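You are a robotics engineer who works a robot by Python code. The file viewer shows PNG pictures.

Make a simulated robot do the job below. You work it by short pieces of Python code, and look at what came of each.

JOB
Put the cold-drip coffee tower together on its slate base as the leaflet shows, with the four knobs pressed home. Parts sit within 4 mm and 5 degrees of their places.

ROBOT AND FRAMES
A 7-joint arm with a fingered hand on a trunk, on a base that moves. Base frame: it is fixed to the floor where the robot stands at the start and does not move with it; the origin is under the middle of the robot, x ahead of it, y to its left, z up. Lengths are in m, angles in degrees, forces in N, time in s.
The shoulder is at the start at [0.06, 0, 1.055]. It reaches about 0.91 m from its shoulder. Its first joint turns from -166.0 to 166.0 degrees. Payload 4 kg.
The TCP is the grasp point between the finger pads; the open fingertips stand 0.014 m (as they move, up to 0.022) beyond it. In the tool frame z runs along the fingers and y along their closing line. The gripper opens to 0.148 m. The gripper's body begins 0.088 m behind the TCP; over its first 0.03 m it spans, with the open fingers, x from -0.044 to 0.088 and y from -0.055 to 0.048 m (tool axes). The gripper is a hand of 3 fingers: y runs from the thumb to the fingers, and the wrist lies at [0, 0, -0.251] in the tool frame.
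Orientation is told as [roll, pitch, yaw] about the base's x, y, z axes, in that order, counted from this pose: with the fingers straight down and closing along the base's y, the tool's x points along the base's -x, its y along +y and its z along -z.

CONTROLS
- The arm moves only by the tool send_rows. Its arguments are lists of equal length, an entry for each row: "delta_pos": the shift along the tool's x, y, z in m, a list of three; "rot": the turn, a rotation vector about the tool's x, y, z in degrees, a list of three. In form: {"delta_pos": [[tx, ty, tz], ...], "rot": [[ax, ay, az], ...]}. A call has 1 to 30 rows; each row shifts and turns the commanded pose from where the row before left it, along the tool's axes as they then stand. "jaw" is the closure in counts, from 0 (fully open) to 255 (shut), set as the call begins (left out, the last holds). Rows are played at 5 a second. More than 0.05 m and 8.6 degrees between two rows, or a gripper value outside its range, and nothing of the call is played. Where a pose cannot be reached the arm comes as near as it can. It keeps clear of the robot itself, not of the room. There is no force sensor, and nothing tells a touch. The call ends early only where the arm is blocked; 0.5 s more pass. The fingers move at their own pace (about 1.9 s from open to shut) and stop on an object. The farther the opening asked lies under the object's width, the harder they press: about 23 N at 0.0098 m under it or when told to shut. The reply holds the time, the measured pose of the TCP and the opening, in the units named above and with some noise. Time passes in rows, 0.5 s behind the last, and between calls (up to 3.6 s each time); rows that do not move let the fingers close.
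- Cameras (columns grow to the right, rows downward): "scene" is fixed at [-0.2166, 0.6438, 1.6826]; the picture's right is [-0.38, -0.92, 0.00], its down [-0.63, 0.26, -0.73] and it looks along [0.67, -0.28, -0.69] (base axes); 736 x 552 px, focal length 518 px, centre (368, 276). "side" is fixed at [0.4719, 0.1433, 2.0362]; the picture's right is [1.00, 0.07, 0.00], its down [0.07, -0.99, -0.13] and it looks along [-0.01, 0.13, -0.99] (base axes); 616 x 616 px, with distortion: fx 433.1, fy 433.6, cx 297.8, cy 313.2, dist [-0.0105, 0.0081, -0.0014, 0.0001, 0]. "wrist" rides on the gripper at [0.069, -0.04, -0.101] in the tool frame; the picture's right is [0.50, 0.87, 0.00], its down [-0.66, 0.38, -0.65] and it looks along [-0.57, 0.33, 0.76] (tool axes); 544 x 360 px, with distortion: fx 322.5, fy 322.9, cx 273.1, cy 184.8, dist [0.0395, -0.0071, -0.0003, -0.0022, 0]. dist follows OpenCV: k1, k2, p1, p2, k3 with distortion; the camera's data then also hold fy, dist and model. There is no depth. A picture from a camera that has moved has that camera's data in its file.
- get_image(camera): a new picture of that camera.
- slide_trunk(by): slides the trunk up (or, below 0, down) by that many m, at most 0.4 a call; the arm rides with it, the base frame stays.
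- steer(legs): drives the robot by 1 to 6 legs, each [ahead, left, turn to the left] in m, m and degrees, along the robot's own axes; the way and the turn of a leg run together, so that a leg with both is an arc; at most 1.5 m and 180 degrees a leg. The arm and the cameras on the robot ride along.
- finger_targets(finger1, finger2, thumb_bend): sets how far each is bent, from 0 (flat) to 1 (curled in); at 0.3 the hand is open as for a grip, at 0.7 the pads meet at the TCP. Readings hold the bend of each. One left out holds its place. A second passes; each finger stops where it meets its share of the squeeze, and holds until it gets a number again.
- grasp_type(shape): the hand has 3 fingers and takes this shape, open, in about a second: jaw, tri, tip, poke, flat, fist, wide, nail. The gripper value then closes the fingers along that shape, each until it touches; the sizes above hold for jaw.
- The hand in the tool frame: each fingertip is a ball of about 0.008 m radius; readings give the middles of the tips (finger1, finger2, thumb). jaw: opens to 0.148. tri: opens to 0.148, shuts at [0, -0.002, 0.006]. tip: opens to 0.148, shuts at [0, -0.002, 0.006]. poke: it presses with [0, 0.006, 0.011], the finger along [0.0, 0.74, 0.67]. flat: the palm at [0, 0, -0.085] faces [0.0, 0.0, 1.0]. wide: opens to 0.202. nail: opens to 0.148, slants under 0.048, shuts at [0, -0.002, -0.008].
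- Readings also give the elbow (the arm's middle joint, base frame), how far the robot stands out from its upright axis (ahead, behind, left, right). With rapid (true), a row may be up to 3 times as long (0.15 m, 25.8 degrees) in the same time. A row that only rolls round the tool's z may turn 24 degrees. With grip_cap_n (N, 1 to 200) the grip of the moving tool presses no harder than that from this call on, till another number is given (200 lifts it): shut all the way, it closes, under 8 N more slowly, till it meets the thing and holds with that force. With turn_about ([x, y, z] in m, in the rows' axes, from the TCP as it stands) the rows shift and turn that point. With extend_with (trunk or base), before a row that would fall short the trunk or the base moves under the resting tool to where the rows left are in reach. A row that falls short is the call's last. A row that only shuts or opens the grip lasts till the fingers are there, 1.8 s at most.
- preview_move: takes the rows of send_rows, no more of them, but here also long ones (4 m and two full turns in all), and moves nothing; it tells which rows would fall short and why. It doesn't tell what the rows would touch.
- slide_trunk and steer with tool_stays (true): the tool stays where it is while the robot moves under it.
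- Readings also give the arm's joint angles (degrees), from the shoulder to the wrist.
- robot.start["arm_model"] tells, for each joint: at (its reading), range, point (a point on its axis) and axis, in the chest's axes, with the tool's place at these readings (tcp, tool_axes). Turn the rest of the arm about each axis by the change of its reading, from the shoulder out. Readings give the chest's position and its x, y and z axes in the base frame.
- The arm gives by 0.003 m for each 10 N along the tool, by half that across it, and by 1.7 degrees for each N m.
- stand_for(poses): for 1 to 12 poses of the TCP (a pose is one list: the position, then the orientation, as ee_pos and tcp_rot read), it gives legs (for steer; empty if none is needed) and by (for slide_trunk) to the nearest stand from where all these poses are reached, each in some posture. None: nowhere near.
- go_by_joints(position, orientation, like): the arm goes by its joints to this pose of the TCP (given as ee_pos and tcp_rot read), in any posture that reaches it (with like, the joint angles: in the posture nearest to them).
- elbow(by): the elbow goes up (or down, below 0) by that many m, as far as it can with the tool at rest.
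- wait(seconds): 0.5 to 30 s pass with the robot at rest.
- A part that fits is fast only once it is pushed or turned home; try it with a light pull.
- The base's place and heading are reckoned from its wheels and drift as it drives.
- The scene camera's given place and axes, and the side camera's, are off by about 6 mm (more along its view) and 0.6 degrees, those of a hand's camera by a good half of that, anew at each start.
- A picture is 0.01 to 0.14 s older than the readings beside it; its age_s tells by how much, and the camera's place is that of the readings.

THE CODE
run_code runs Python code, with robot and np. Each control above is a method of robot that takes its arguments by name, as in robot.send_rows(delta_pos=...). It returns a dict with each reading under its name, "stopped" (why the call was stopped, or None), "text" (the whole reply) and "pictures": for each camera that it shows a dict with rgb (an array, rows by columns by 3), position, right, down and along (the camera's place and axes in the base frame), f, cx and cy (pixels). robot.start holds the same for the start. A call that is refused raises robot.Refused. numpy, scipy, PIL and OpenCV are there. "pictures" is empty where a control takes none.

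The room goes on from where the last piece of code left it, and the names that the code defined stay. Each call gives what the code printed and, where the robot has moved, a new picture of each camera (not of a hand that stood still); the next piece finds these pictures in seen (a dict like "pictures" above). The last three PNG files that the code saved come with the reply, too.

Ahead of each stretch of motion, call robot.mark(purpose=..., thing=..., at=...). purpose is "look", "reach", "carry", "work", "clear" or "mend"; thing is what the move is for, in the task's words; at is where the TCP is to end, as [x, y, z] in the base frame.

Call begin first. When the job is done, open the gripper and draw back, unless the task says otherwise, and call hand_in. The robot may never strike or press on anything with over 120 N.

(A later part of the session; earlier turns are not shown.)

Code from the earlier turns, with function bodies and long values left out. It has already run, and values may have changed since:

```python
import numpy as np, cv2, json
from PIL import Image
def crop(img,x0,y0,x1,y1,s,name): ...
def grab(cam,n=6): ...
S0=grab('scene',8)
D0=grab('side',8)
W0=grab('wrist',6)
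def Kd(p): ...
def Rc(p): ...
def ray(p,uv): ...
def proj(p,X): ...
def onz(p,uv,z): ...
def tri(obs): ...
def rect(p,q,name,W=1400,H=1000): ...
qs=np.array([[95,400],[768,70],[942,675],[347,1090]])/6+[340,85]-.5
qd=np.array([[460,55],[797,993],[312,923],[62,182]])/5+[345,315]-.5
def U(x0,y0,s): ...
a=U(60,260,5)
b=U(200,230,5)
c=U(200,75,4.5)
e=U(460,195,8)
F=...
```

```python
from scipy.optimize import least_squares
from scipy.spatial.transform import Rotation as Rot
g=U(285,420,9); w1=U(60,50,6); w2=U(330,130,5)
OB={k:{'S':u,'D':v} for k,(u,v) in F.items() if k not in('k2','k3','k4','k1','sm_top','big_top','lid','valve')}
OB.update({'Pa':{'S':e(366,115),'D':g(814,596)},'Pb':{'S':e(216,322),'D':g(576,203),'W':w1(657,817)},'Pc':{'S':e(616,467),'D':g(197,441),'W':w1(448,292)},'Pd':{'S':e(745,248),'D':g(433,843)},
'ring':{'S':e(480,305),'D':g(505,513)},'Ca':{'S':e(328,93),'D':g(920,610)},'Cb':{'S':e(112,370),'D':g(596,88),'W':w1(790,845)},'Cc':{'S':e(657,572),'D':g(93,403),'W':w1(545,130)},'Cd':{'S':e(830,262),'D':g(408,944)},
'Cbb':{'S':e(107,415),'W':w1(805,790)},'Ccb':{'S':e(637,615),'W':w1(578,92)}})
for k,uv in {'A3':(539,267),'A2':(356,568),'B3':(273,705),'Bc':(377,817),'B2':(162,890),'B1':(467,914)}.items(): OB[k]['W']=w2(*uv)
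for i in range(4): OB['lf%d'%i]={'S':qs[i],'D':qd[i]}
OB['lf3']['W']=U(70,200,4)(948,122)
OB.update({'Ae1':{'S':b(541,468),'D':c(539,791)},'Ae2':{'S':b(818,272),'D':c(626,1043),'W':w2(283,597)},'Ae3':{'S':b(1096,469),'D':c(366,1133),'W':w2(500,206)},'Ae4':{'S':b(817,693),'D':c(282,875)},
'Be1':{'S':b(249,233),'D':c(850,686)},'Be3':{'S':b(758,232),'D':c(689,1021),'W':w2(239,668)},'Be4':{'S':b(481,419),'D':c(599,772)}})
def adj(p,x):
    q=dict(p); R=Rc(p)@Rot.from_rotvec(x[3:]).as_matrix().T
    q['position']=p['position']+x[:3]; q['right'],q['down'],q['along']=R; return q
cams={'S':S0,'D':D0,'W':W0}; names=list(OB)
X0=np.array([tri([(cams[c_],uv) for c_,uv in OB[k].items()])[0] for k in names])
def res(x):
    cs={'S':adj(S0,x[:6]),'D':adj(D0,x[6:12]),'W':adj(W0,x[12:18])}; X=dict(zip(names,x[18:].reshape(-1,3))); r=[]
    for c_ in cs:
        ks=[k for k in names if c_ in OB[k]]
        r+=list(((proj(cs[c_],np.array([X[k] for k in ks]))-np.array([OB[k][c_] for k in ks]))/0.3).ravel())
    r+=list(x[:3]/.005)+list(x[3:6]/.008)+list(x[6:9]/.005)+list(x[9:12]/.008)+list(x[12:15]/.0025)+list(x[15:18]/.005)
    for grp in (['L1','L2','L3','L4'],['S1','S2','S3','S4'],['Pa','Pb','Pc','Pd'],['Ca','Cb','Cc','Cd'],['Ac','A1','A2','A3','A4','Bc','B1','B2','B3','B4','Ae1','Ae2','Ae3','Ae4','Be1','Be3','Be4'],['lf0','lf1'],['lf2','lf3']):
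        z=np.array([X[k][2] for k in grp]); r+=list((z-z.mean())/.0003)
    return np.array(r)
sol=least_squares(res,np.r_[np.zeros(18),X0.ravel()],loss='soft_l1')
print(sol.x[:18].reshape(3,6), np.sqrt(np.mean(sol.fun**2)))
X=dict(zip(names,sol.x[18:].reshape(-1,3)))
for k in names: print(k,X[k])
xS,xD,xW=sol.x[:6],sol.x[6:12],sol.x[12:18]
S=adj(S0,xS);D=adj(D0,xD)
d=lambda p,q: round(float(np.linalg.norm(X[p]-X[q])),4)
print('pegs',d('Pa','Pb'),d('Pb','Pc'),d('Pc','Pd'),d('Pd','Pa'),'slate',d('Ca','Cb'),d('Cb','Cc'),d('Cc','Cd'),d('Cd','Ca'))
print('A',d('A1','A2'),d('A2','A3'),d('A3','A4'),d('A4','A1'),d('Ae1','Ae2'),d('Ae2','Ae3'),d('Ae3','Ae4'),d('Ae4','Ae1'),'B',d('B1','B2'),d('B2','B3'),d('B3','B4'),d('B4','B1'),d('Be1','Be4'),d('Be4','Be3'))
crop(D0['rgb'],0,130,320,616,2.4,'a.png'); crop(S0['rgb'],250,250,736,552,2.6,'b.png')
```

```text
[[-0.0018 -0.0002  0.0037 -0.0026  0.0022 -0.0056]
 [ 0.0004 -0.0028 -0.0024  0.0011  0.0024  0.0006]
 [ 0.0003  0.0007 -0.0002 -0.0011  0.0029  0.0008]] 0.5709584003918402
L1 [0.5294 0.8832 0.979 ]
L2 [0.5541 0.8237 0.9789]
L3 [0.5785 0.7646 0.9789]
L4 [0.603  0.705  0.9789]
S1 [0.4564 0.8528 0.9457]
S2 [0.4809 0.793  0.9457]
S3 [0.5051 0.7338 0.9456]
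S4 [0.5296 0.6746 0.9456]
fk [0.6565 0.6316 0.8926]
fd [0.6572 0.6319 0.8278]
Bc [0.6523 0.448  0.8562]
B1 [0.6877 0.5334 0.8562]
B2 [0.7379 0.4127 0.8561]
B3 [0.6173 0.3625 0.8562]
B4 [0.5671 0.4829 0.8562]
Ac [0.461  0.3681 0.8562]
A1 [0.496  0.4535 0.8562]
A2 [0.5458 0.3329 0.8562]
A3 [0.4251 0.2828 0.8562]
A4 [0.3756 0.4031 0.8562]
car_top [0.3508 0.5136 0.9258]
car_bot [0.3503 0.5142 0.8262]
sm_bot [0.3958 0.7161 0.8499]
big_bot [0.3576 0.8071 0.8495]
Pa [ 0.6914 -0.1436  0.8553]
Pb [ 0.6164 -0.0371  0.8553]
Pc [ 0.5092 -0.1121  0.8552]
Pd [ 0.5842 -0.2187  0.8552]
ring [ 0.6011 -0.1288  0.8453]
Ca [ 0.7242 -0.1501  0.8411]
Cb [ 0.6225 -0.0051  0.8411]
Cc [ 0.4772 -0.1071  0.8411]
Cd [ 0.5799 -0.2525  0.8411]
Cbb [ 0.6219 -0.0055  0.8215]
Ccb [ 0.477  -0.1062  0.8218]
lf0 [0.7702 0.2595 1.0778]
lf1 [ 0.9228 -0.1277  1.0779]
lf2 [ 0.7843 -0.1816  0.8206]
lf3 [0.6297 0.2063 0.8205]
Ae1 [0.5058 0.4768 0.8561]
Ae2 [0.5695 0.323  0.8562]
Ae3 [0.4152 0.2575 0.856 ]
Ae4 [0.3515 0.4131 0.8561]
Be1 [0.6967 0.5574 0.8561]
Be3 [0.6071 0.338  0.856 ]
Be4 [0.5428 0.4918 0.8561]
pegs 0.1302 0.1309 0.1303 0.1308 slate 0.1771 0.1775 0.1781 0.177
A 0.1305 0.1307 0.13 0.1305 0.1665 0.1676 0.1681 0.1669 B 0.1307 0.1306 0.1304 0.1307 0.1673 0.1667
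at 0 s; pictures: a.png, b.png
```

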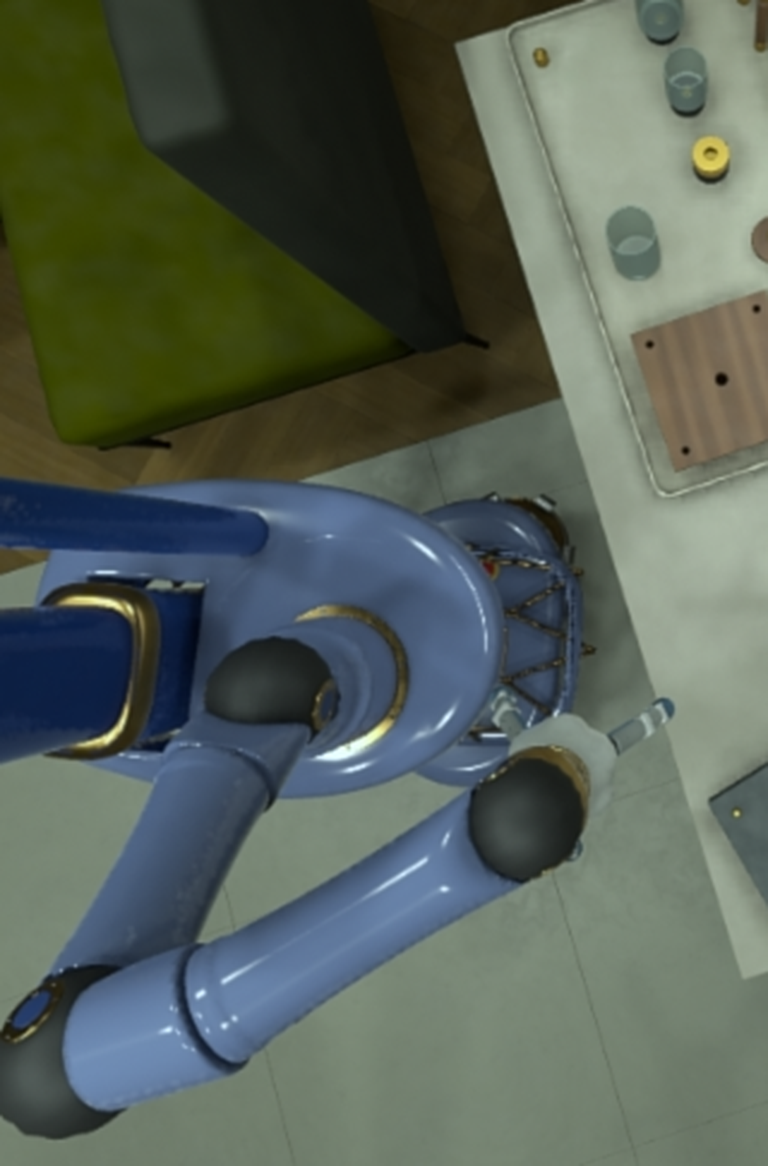

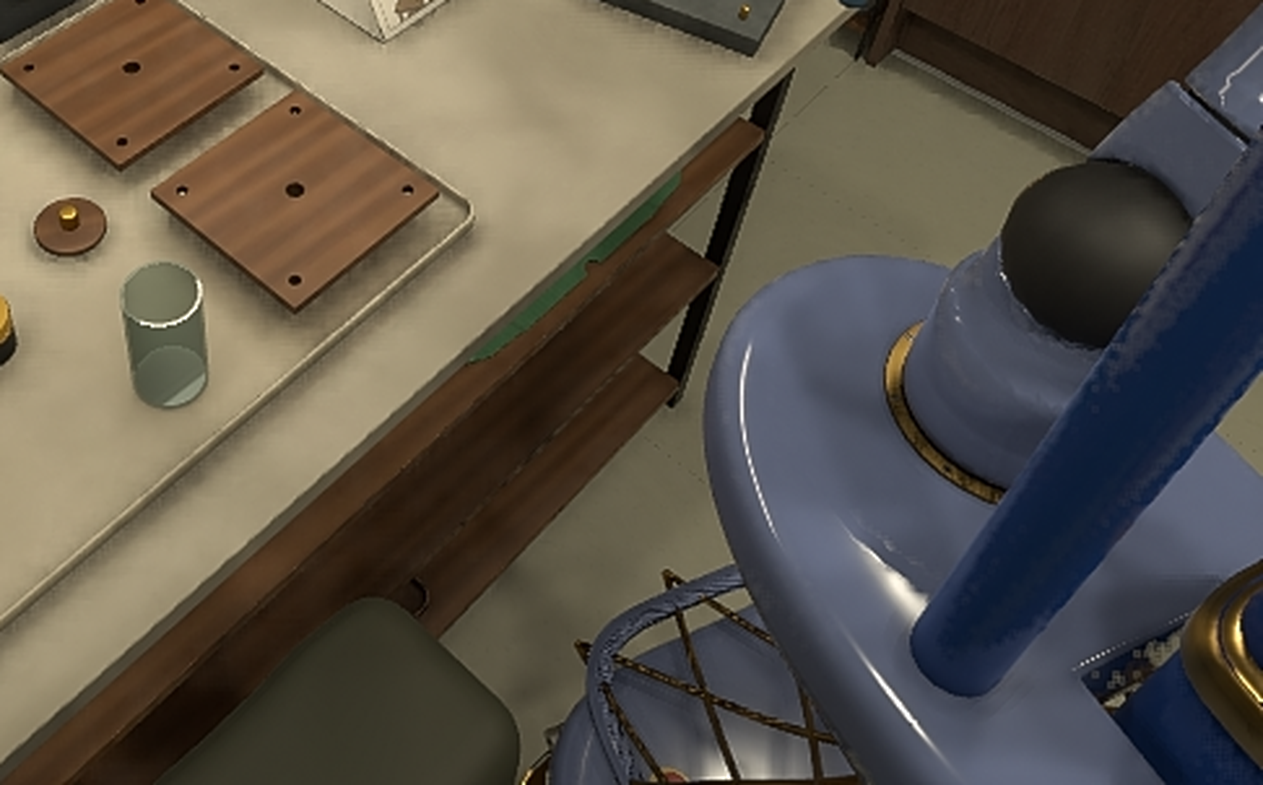

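```python
h=U(0,130,2.4); i_=U(250,250,2.6)
nn=X['B1']-X['B4']+X['A1']-X['A4']+X['B2']-X['B3']+X['A2']-X['A3']; nn[2]=0; nn/=np.linalg.norm(nn); uu=np.array([-nn[1],nn[0],0]); print(nn,np.degrees(np.arctan2(nn[1],nn[0])))
st=lambda p: np.array([p@nn,p@uu,p[2]])
print('bench top',[ (st(tri([(S,i_(*u)),(D,h(*v))])[0]),tri([(S,i_(*u)),(D,h(*v))])[1]) for u,v in [((375,600),(232,115)),((518,740),(150,148))]])
print('feet',st(onz(D,h(488,345),0)),st(onz(D,h(170,445),0)))
for z in (0.1,0.2,0.3,0.45): print(z,'seat',st(onz(D,h(415,352),z)),st(onz(D,h(70,442),z)),st(onz(D,h(465,342),z)))
print('table',[st(onz(D,np.array(uv),0.821)) for uv in [(190,148),(309.5,537),(396,87),(538,461)]])
print('shelf leg foot',st(onz(S,i_(672,405),0)))
for z in (0.05,0.1,0.15,0.2,0.3): print(z,'robot base',onz(D,h(595,650),z),onz(D,h(550,500),z),onz(D,h(490,500),z))
for z in (0.8,0.85,0.9): print(z,'chest',onz(D,h(503,630),z),onz(D,h(250,480),z),onz(D,h(290,797),z))
for k in ['L1','L4','S1','S4','fk','Bc','Ac','car_top','sm_bot','big_bot','ring','Pa','Pb','Pc','Pd','lf0','lf1','lf2','lf3']: print(k,st(X[k]))
for k in ['k1','k2','k3','k4','valve','lid','sm_top','big_top']:
    X[k]=tri([(S,F[k][0]),(D,F[k][1])])[0]; print(k,X[k],st(X[k]))
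for k in ['L1','L4','S1','S4','fk','Bc']:
    print(k, robot.stand_for(poses=[[*(X[k]-[0,0,.03]),0,0,0]])['text'])
print(robot.stand_for(poses=[[*(X[k]-[0,0,.03]),0,0,0] for k in ['L1','Pd']])['text'])
```

```text
[0.9229 0.3851 0.    ] 22.64776446643121
bench top [(array([0.2057, 0.479 , 1.1457]), [array([-2.71, -0.65]), array([-0.89,  1.04])]), (array([0.1278, 0.4776, 1.1405]), [array([-0.02, -0.01]), array([-0.01,  0.01])])]
feet [0.2031 0.5344 0.    ] [-0.4537  0.5447  0.    ]
0.1 seat [0.0816 0.5374 0.1   ] [-0.5851  0.5817  0.1   ] [0.1774 0.5252 0.1   ]
0.2 seat [0.1028 0.5069 0.2   ] [-0.5295  0.5489  0.2   ] [0.1936 0.4954 0.2   ]
0.3 seat [0.1239 0.4764 0.3   ] [-0.4739  0.5161  0.3   ] [0.2098 0.4655 0.3   ]
0.45 seat [0.1555 0.4307 0.45  ] [-0.3905  0.4669  0.45  ] [0.234  0.4207 0.45  ]
table [array([0.3948, 0.6736, 0.821 ]), array([ 0.3755, -0.4758,  0.821 ]), array([1.0441, 0.6592, 0.821 ]), array([ 1.0247, -0.4915,  0.821 ])]
shelf leg foot [ 0.4268 -0.4623  0.    ]
0.05 robot base [ 0.25   -0.0075  0.05  ] [0.141  0.2677 0.05  ] [0.0264 0.2599 0.05  ]
0.1 robot base [ 0.2556 -0.0038  0.1   ] [0.1494 0.2645 0.1   ] [0.0376 0.2569 0.1   ]
0.15 robot base [ 0.2612 -0.      0.15  ] [0.1577 0.2612 0.15  ] [0.0489 0.2539 0.15  ]
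0.2 robot base [0.2668 0.0037 0.2   ] [0.1661 0.258  0.2   ] [0.0601 0.2509 0.2   ]
0.3 robot base [0.278  0.0112 0.3   ] [0.1828 0.2516 0.3   ] [0.0826 0.2448 0.3   ]
0.8 chest [0.2246 0.0641 0.8   ] [-0.094  0.219  0.8  ] [-0.0027 -0.1414  0.8   ]
0.85 chest [0.2346 0.0672 0.85  ] [-0.071   0.2158  0.85  ] [ 0.0166 -0.13    0.85  ]
0.9 chest [0.2446 0.0703 0.9   ] [-0.0481  0.2126  0.9   ] [ 0.0358 -0.1186  0.9   ]
L1 [0.8287 0.6113 0.979 ]
L4 [0.8279 0.4185 0.9789]
S1 [0.7496 0.6113 0.9457]
S4 [0.7485 0.4186 0.9456]
fk [0.8491 0.3301 0.8926]
Bc [0.7745 0.1623 0.8562]
Ac [0.5672 0.1622 0.8562]
car_top [0.5215 0.3389 0.9258]
sm_bot [0.6411 0.5085 0.8499]
big_bot [0.6408 0.6072 0.8495]
ring [ 0.5051 -0.3503  0.8453]
Pa [ 0.5828 -0.3987  0.8553]
Pb [ 0.5546 -0.2716  0.8553]
Pc [ 0.4268 -0.2996  0.8552]
Pd [ 0.455  -0.4268  0.8552]
lf0 [ 0.8107 -0.0571  1.0778]
lf1 [ 0.8025 -0.4732  1.0779]
lf2 [ 0.6538 -0.4696  0.8206]
lf3 [ 0.6606 -0.0521  0.8205]
k1 [0.5634 0.6182 0.8344] [0.758  0.3536 0.8344]
k2 [0.5971 0.8105 0.8343] [0.8631 0.5181 0.8343]
k3 [0.4929 0.8492 0.8358] [0.7819 0.5939 0.8358]
k4 [0.2135 0.7559 0.8354] [0.4881 0.6154 0.8354]
valve [0.4301 0.634  0.8665] [0.641  0.4195 0.8665]
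lid [0.5131 0.5452 0.8507] [0.6834 0.3056 0.8507]
sm_top [0.3959 0.7161 0.9106] [0.6411 0.5085 0.9106]
big_top [0.3579 0.8074 0.9364] [0.6412 0.6073 0.9364]
L1 legs: [[0.075, 1.125, 0.0]]
by: 0.0
L4 legs: [[0.3, 1.125, 0.0], [0.0, 0.0, 15.0]]
by: 0.0
S1 legs: [[0.075, 1.125, 0.0]]
by: 0.0
S4 legs: [[0.075, 0.225, 0.0], [0.0, 0.0, 15.0]]
by: 0.0
fk legs: [[0.3, 1.125, 0.0], [0.0, 0.0, -60.0]]
by: 0.0
Bc legs: [[0.075, 0.225, 0.0], [0.0, 0.0, 15.0]]
by: 0.0
legs: None
by: None
at 0 s; pictures: scene, wrist, side
```

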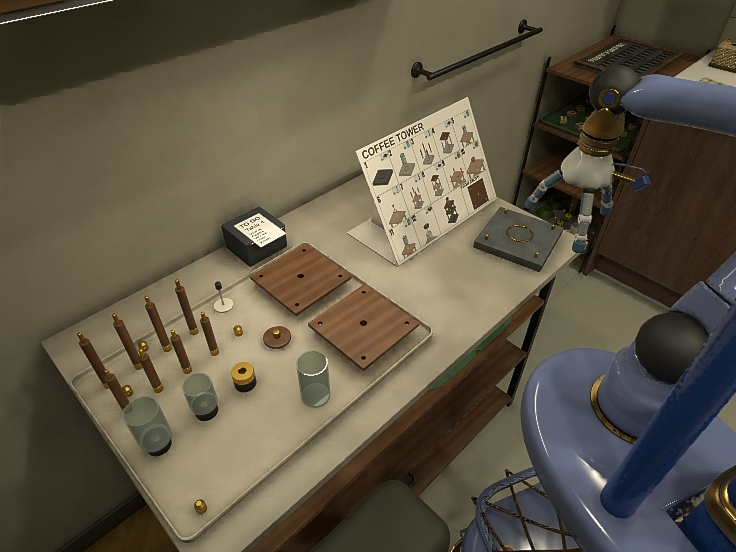

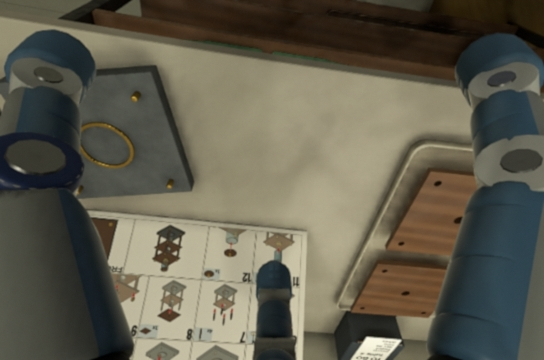

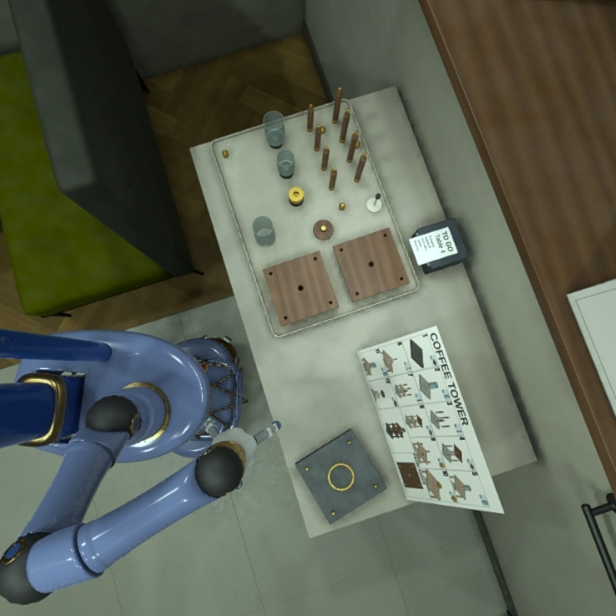

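```python
AM=robot.start['arm_model']; q0=np.array(AM['at']); PT=np.array(AM['point']); AX=np.array(AM['axis']); AX/=np.linalg.norm(AX,axis=1)[:,None]
RNG=np.array(AM['range']); T0=np.array(AM['tcp']); R0m=np.array(AM['tool_axes']).T
def fk(q,allp=False):
    R=np.eye(3);t=np.zeros(3);pts=[];axs=[]
    for i in range(7):
        pts.append(R@PT[i]+t);axs.append(R@AX[i])
        Ri=Rot.from_rotvec(AX[i]*np.radians(q[i]-q0[i])).as_matrix()
        t=R@(PT[i]-Ri@PT[i])+t;R=R@Ri
    if allp: return R@T0+t,R@R0m,np.array(pts),np.array(axs)
    return R@T0+t,R@R0m
for e4 in (2,10,20,30,40,60):
    q=q0.copy();q[3]=e4; _,_,pts,_=fk(q,True); print(e4,np.linalg.norm(pts[5]-pts[1]))
for tgt in [(0.62,0.62),(0.66,0.55),(0.7,0.5),(0.5,0.72),(0.4,0.8),(0.3,0.85),(0.2,0.85),(0.1,0.85),(0,0.85),(0.75,0.3),(0.78,0.2),(0.8,0.1),(0.8,0),(0.85,-0.1),(0.85,-0.2)]:
    r=robot.stand_for(poses=[[*tgt,0.95,0,0,0]]); L=r['legs']
    print(tgt,L,r['by'], None if not L else st(np.array([L[0][0],L[0][1],0]))[:2])
im=D0['rgb'].astype(float); im=(255*(im/255)**0.6).astype(np.uint8)
crop(im,120,230,290,480,5,'a.png')
im=S0['rgb'].astype(float); im=(255*(im/255)**0.6).astype(np.uint8)
crop(im,300,330,640,552,4,'b.png')
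crop((255*(D0['rgb']/255)**0.5).astype(np.uint8),0,0,330,340,3.4,'c.png')
```

```text
2 0.6611460386807595
10 0.6638264144931175
20 0.6626306868767741
30 0.6563939294741382
40 0.6451636653357278
60 0.6081023449376701
(0.62, 0.62) [[0.075, 0.225, 0.0], [0.0, 0.0, 30.0]] 0.0 [0.1559 0.1788]
(0.66, 0.55) [[0.075, 0.225, 0.0], [0.0, 0.0, 15.0]] 0.0 [0.1559 0.1788]
(0.7, 0.5) None None None
(0.5, 0.72) [[0.15, 1.125, 0.0]] 0.0 [0.5716 0.9805]
(0.4, 0.8) [[0.075, 1.125, 0.0]] 0.0 [0.5024 1.0094]
(0.3, 0.85) [[0.075, 1.125, 0.0]] 0.0 [0.5024 1.0094]
(0.2, 0.85) [[0.075, 1.125, 0.0]] 0.0 [0.5024 1.0094]
(0.1, 0.85) [[0.075, 1.125, 0.0]] 0.0 [0.5024 1.0094]
(0, 0.85) [[0.075, 1.125, 0.0]] 0.0 [0.5024 1.0094]
(0.75, 0.3) [[0.15, 0.0, 0.0], [0.0, 0.0, 15.0]] 0.0 [ 0.1384 -0.0578]
(0.78, 0.2) [[0.15, 0.0, 0.0], [0.0, 0.0, 15.0]] 0.0 [ 0.1384 -0.0578]
(0.8, 0.1) [[0.225, -0.15, 0.0], [0.0, 0.0, 15.0]] 0.0 [ 0.1499 -0.2251]
(0.8, 0) [[0.225, -0.15, 0.0], [0.0, 0.0, 15.0]] 0.0 [ 0.1499 -0.2251]
(0.85, -0.1) [[0.225, -0.15, 0.0], [0.0, 0.0, 15.0]] 0.0 [ 0.1499 -0.2251]
(0.85, -0.2) [[0.3, -0.375, 0.0], [0.0, 0.0, 15.0]] 0.0 [ 0.1325 -0.4616]
at 0 s; pictures: scene, wrist, side, a.png, b.png, c.png
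```

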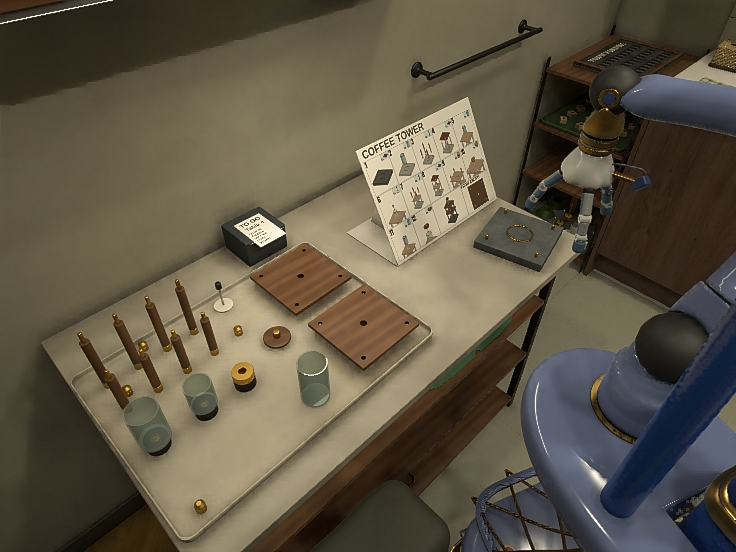

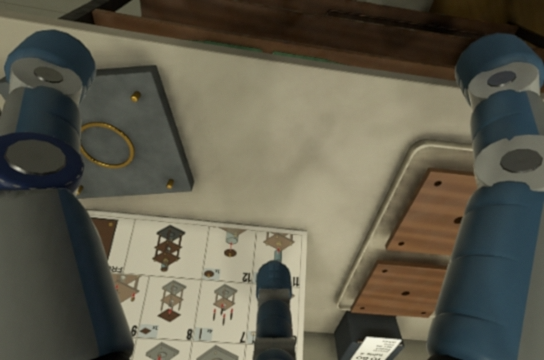

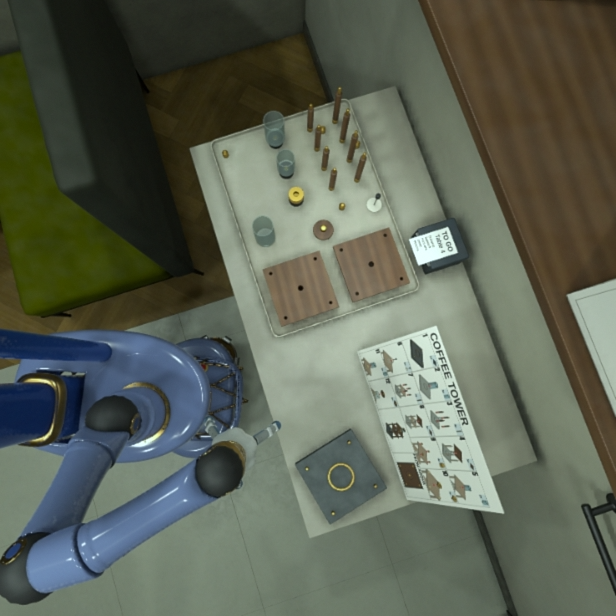

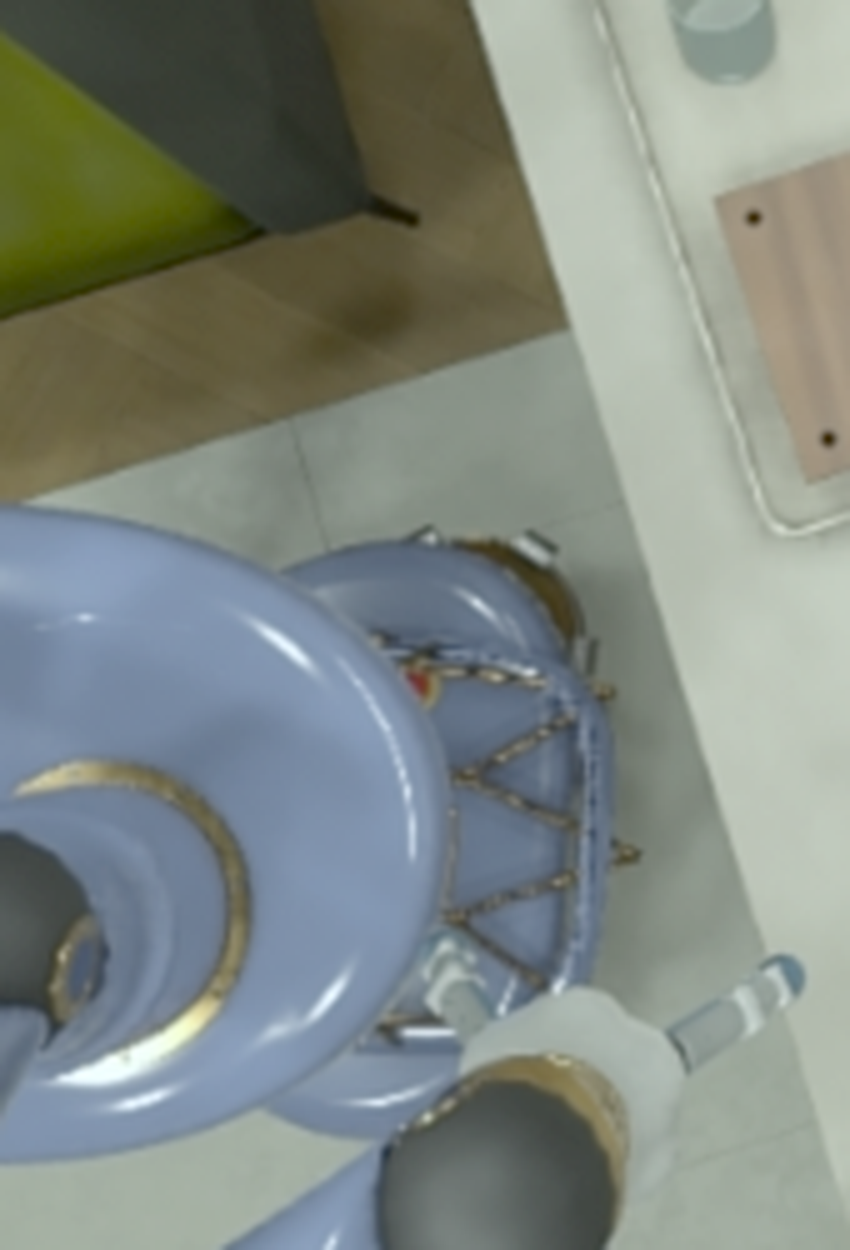

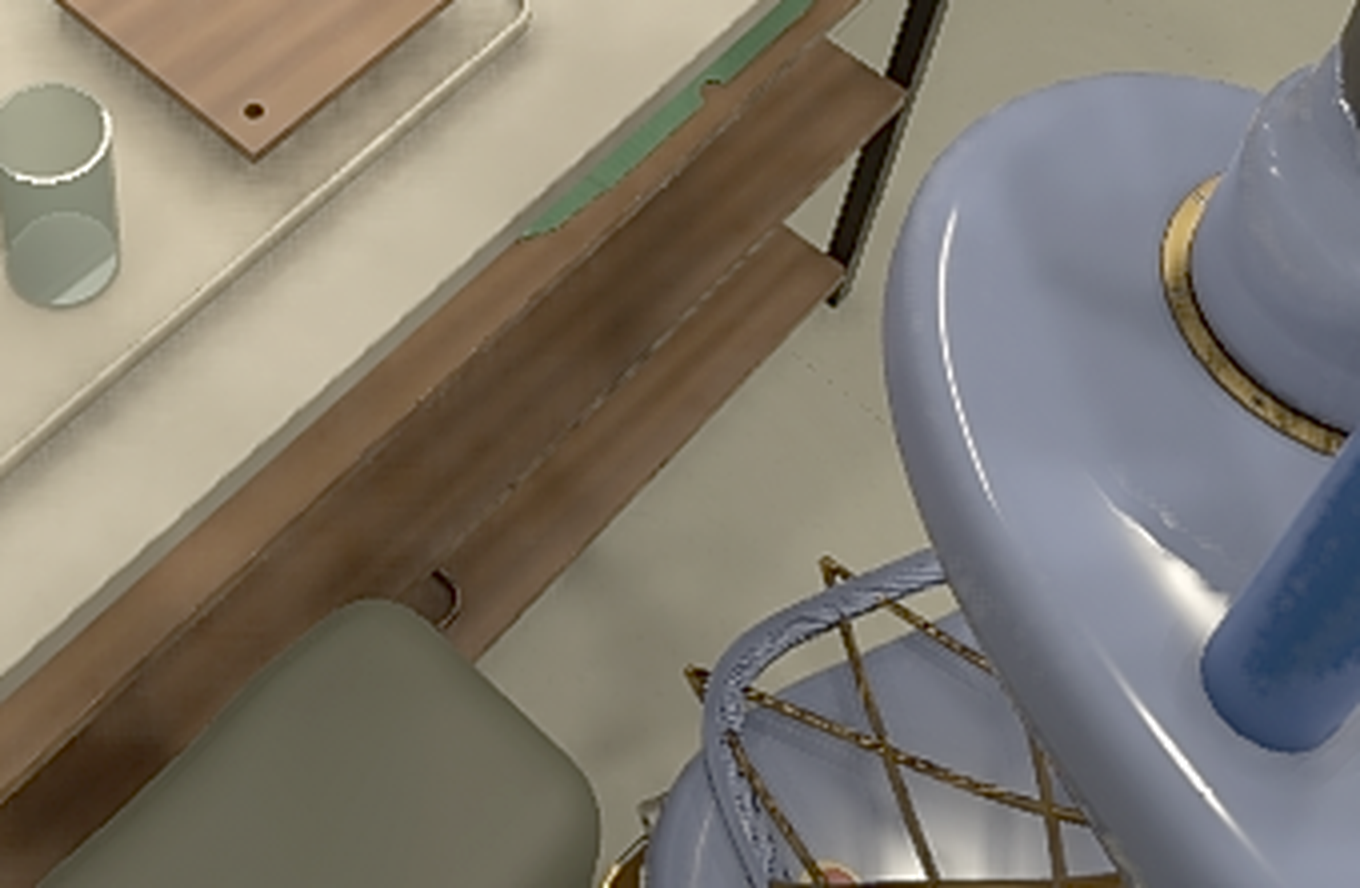

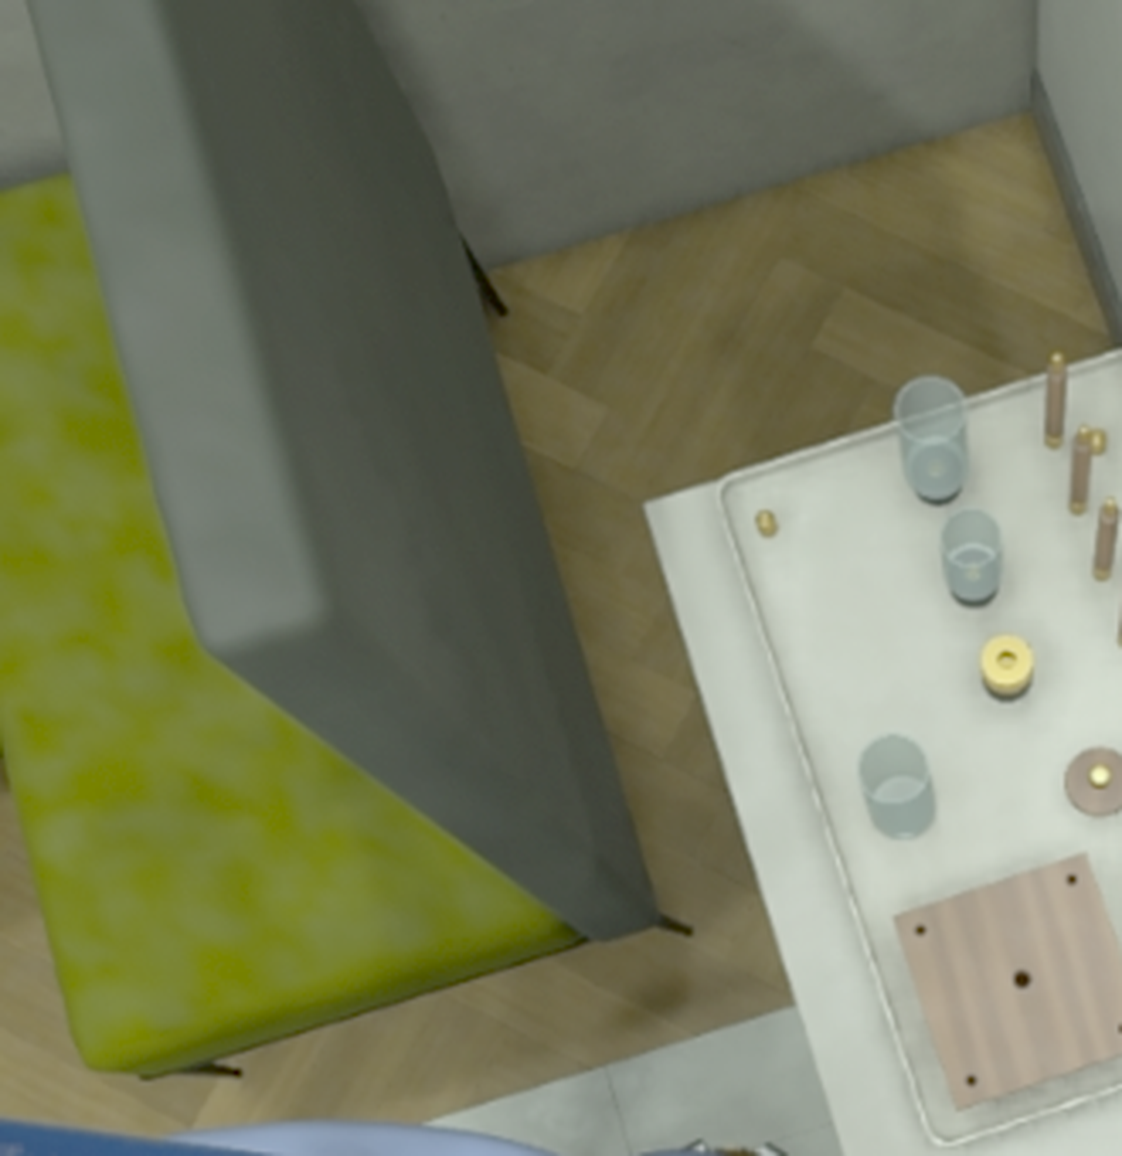

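```python
ps=[robot.get_image(camera='wrist') for i in range(8)]
print(ps[0].keys(), ps[0]['text'])
for r in ps: p=r['pictures']['wrist']; print(p['position'],p['right'],p['along'])
j=U(300,330,4); k_=U(120,230,5)
for u,v in [((826,560),(640,853)),((688,668),(615,692))]: print(tri([(S,j(*u)),(D,k_(*v))]))
def plane(p,a,b): n=np.cross(ray(p,np.array(a,float)),ray(p,np.array(b,float))); return n/np.linalg.norm(n),p['position']
def isect(p1,p2,t):
    A=np.array([p1[0],p2[0],uu]); return st(np.linalg.solve(A,[p1[0]@p1[1],p2[0]@p2[1],t]))
print('cab',isect(plane(D,(420,0),(610,490)),plane(S,(0,25),(130,0)),0.6), isect(plane(D,(420,0),(610,490)),plane(S,(0,105),(370,0)),0.6))
print(robot.preview_move(delta_pos=[[0,0,0]],rot=[[0,0,0]])['text'])
crop((255*(S0['rgb']/255)**0.6).astype(np.uint8),0,0,400,200,3,'a.png')
crop(S0['rgb'],510,70,670,270,6,'b.png')
crop(W0['rgb'],0,0,544,360,2.5,'c.png')
```

```text
dict_keys(['stopped', 'text', 'taken', 'pictures']) taken
[ 0.2869 -0.0603  1.1988] [-0.5001  0.866  -0.0001] [ 0.5662  0.3268 -0.7566]
[ 0.2869 -0.0603  1.1988] [-0.5001  0.866  -0.0001] [ 0.5662  0.3268 -0.7566]
[ 0.2869 -0.0603  1.1988] [-0.5001  0.866  -0.0001] [ 0.5662  0.3268 -0.7566]
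[ 0.2869 -0.0603  1.1988] [-0.5001  0.866  -0.0001] [ 0.5662  0.3268 -0.7566]
[ 0.2869 -0.0603  1.1988] [-0.5001  0.866  -0.0001] [ 0.5662  0.3268 -0.7566]
[ 0.2869 -0.0603  1.1988] [-0.5001  0.866  -0.0001] [ 0.5662  0.3268 -0.7566]
[ 0.2869 -0.0603  1.1988] [-0.5001  0.866  -0.0001] [ 0.5662  0.3268 -0.7566]
[ 0.2869 -0.0603  1.1988] [-0.5001  0.866  -0.0001] [ 0.5662  0.3268 -0.7566]
(array([0.2724, 0.0072, 0.264 ]), [array([-1.  , -0.21]), array([-0.49,  0.51])])
(array([0.2428, 0.1358, 0.2607]), [array([-0.13, -0.03]), array([-0.06,  0.06])])
cab [0.83   0.6    1.4766] [0.897 0.6   1.361]
every row is in reach
fingertips at the last pose, as now bent (base frame): [[0.285, 0.02, 1.092], [0.427, 0.02, 1.092], [0.356, -0.103, 1.092]]
at 0 s; pictures: scene, wrist, side, a.png, b.png, c.png
```

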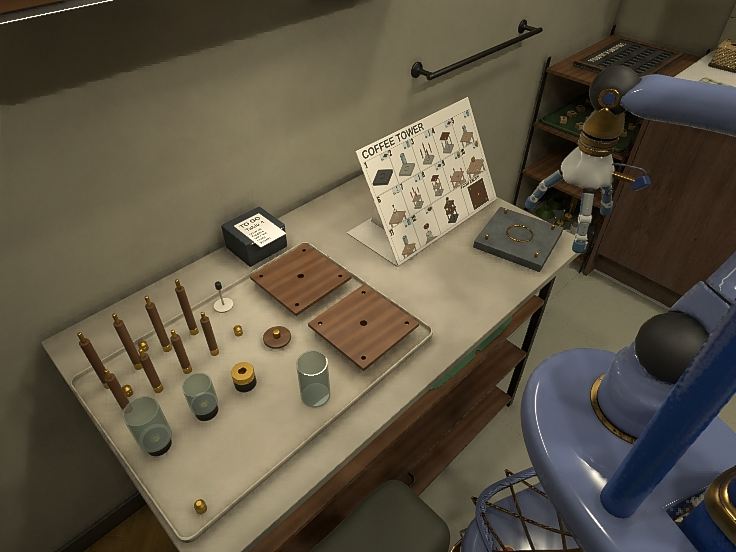

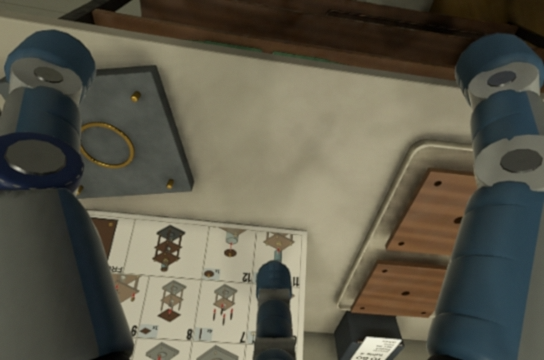

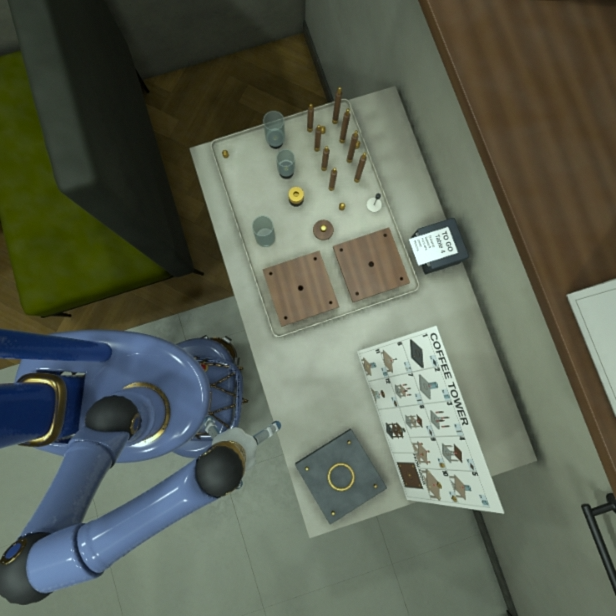

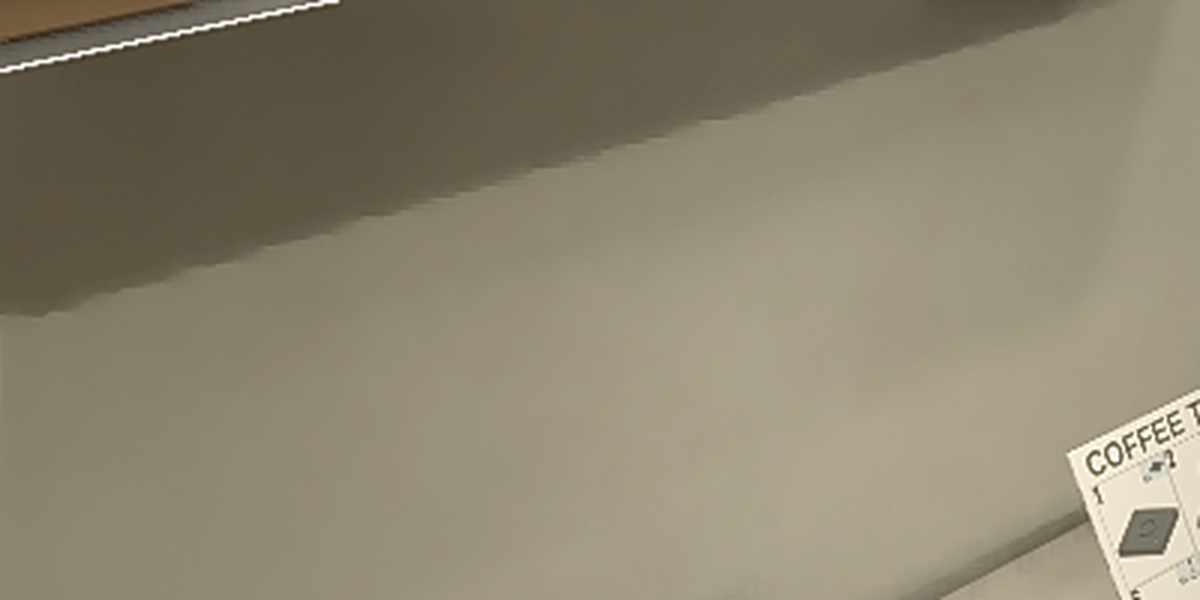

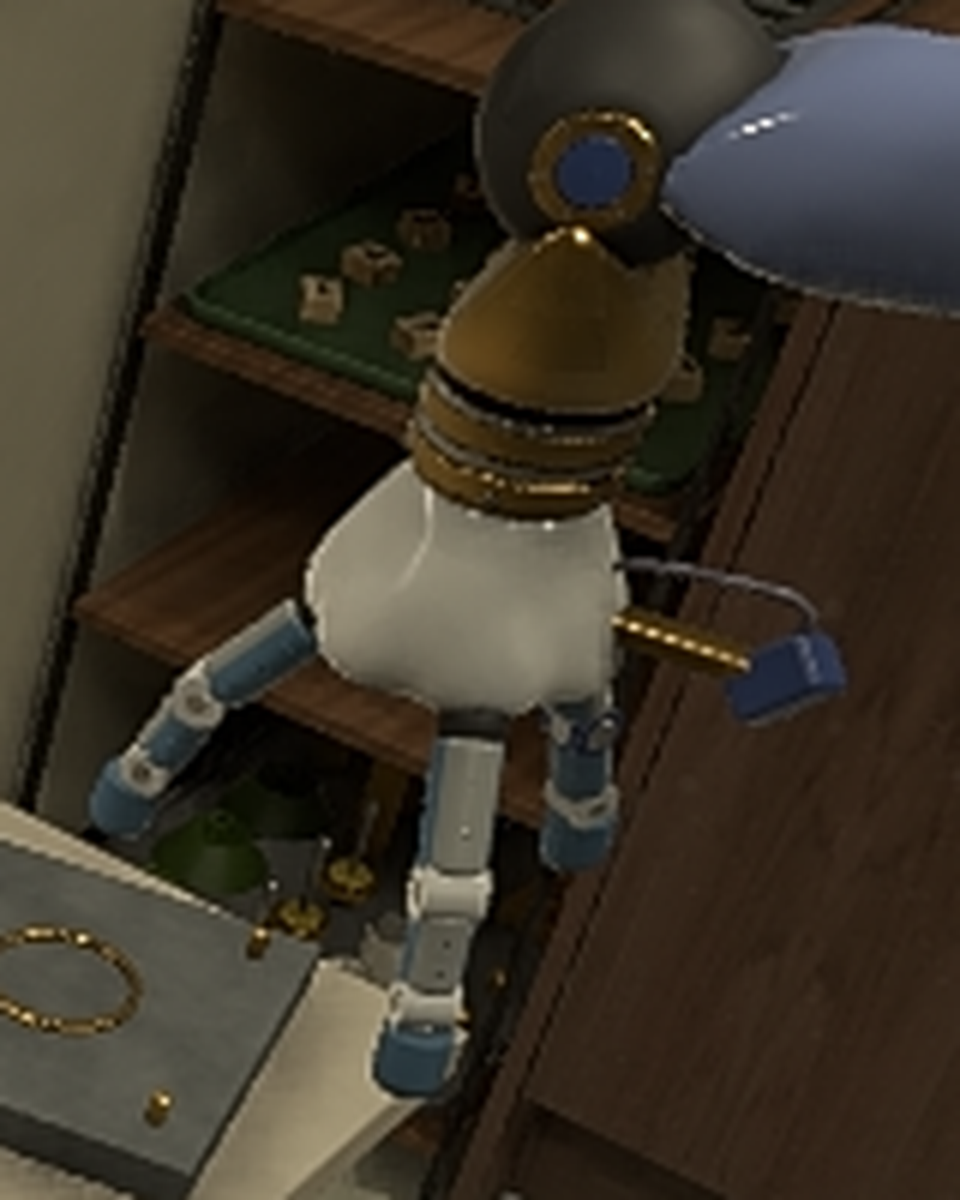

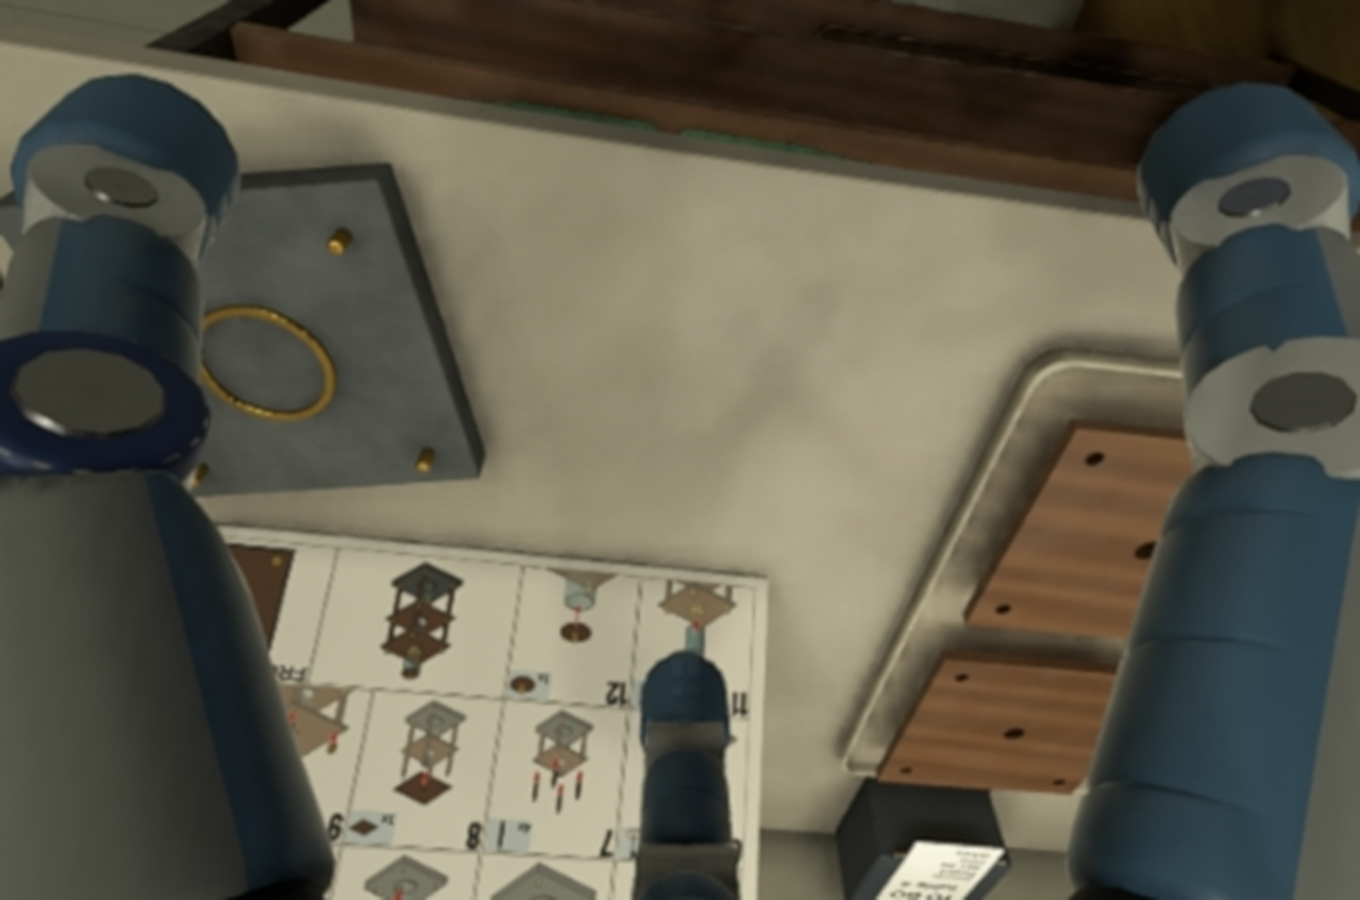

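```python
LOG=[]
def show(r,keys=('time_s','ee_pos','tcp_rot','width','bend','joint angles','trunk travel left (down, up)','robot x, y, heading','stopped')):
    print({k:r.get(k) for k in keys})
    ex=[l for l in r['text'].split('\n') if l.split(':')[0] not in r]
    if ex: print(ex)
LAST=robot.start
robot.mark(purpose='reach',thing='carafe',at=[0.40,0.34,1.197])
r=robot.slide_trunk(by=0.1); show(r)
r=robot.steer(legs=[[0,0,22],[0.136,0.178,0]]); show(r); LAST=r
print(r['text'])
```

```text
{'time_s': 1.7, 'ee_pos': [0.3575, -0.0223, 1.1977], 'tcp_rot': [0.0, 0.1, 0.0], 'width': 0.1476, 'bend': [0.3, 0.3, 0.3], 'joint angles': [-86.3, -37.2, -59.3, 114.6, -31.4, 87.1, -55.2], 'trunk travel left (down, up)': [-0.59, 0.0], 'robot x, y, heading': [-0.0019, -0.0012, -0.0], 'stopped': None}
{'time_s': 5.1, 'ee_pos': [0.396, 0.3273, 1.1975], 'tcp_rot': [0.0, -0.1, 22.0], 'width': 0.1476, 'bend': [0.3, 0.3, 0.3], 'joint angles': [-86.3, -37.2, -59.3, 114.6, -31.4, 87.1, -55.3], 'trunk travel left (down, up)': [-0.589, 0.001], 'robot x, y, heading': [0.0613, 0.2157, 21.8], 'stopped': None}
time_s: 5.1
ee_pos: [0.396, 0.3273, 1.1975]
tcp_rot: [0.0, -0.1, 22.0]
width: 0.1476
shape: jaw
bend: [0.3, 0.3, 0.3]
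fingertips: [[0.0713, 0.0408, 0.0058], [-0.0711, 0.0412, 0.0055], [-0.0001, -0.0826, 0.0057]]
joint angles: [-86.3, -37.2, -59.3, 114.6, -31.4, 87.1, -55.3]
elbow: [0.204, 0.0671, 1.4354]
trunk travel left (down, up): [-0.589, 0.001]
robot x, y, heading: [0.0613, 0.2157, 21.8]
stands out: [0.439, 0.329, 0.343, 0.307]
chest position: [0.0582, 0.2151, 1.1535]
chest axes: [[0.9273, 0.3743, -0.0001], [-0.3743, 0.9273, -0.0001], [0.0001, 0.0001, 1.0]]
at 5 s; pictures: scene, wrist, side
```

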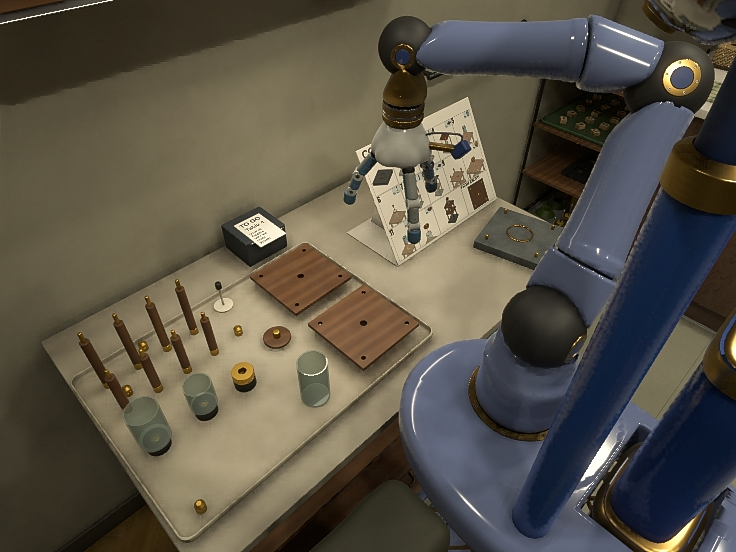

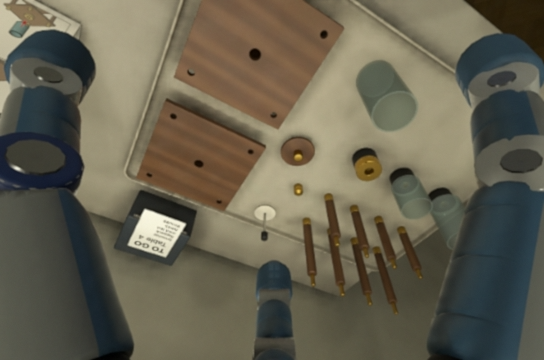

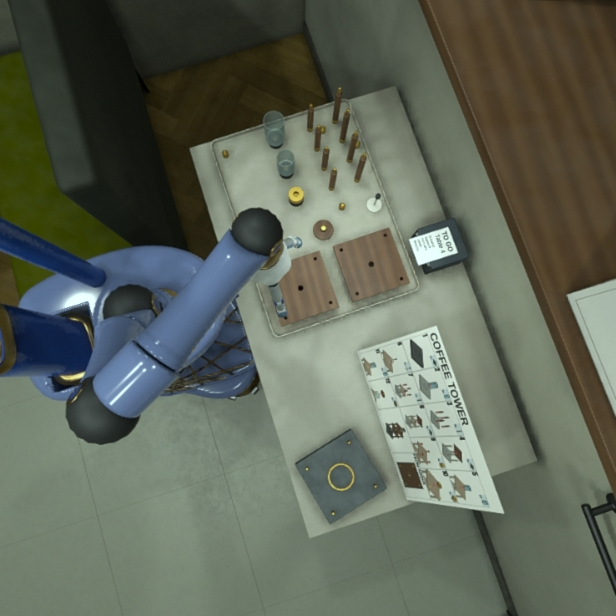

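```python
def rpy2R(rpy): return Rot.from_euler('xyz',rpy,degrees=True).as_matrix()@np.diag([-1.,1,-1])
def R2rpy(R): return Rot.from_matrix(R@np.diag([-1.,1,-1])).as_euler('xyz',degrees=True)
Rt0=np.diag([-1.,1,-1]); R_ct=Rc(W0)@Rt0   # camera axes (rows) in tool frame
t_tc=Rt0.T@(W0['position']-np.array([0.3564,-0.0211,1.0975]))
def tcp_of(p):
    R=Rc(p).T@R_ct; return p['position']-R@t_tc,R
W1=grab('wrist',5); print(tcp_of(W1)[0],R2rpy(tcp_of(W1)[1]),t_tc,R_ct)
def view(p,box,s,name,pts=None,curves=None,gam=1.0):
    x0,y0,x1,y1=[int(v) for v in box]; H,W=p['rgb'].shape[:2]; x0=max(x0,0);y0=max(y0,0);x1=min(x1,W);y1=min(y1,H)
    im=p['rgb'][y0:y1,x0:x1]
    if gam!=1: im=(255*(im/255.)**gam).astype(np.uint8)
    im=np.array(Image.fromarray(im).resize((int((x1-x0)*s),int((y1-y0)*s)),Image.BICUBIC))
    f=lambda uv:(np.array(uv)+.5-[x0,y0])*s
    for k,Xp in (pts or {}).items():
        uv=f(proj(p,Xp) if len(Xp)==3 else Xp)
        if np.all(np.abs(uv)<5000):
            c_=tuple(int(round(v)) for v in uv); cv2.drawMarker(im,c_,(255,0,0),cv2.MARKER_CROSS,9,1); cv2.putText(im,k,(c_[0]+8,c_[1]-8),0,0.45,(255,255,0),1)
    for C in (curves or []):
        C=np.array(C); uv=f(proj(p,C) if C.shape[1]==3 else C)
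        for q in uv:
            if np.all(np.abs(q)<5000): cv2.circle(im,(int(round(q[0])),int(round(q[1]))),1,(0,255,255),-1)
    if name: Image.fromarray(im).save(name); print(name,'origin',x0,y0,'scale',s)
    return im
view(adj(W1,xW),(130,0,460,330),4,'a.png',X)
view(W1,(240,130,450,330),6,'b.png')
```

```text
[0.3955 0.3289 1.1973] [ 0.0325 -0.0467 22.0361] [ 0.0695 -0.0392 -0.1013] [[ 0.5001  0.866   0.0001]
 [-0.6552  0.3784 -0.6538]
 [-0.5662  0.3269  0.7567]]
a.png origin 130 0 scale 4
b.png origin 240 130 scale 6
at 5 s; pictures: a.png, b.png
```

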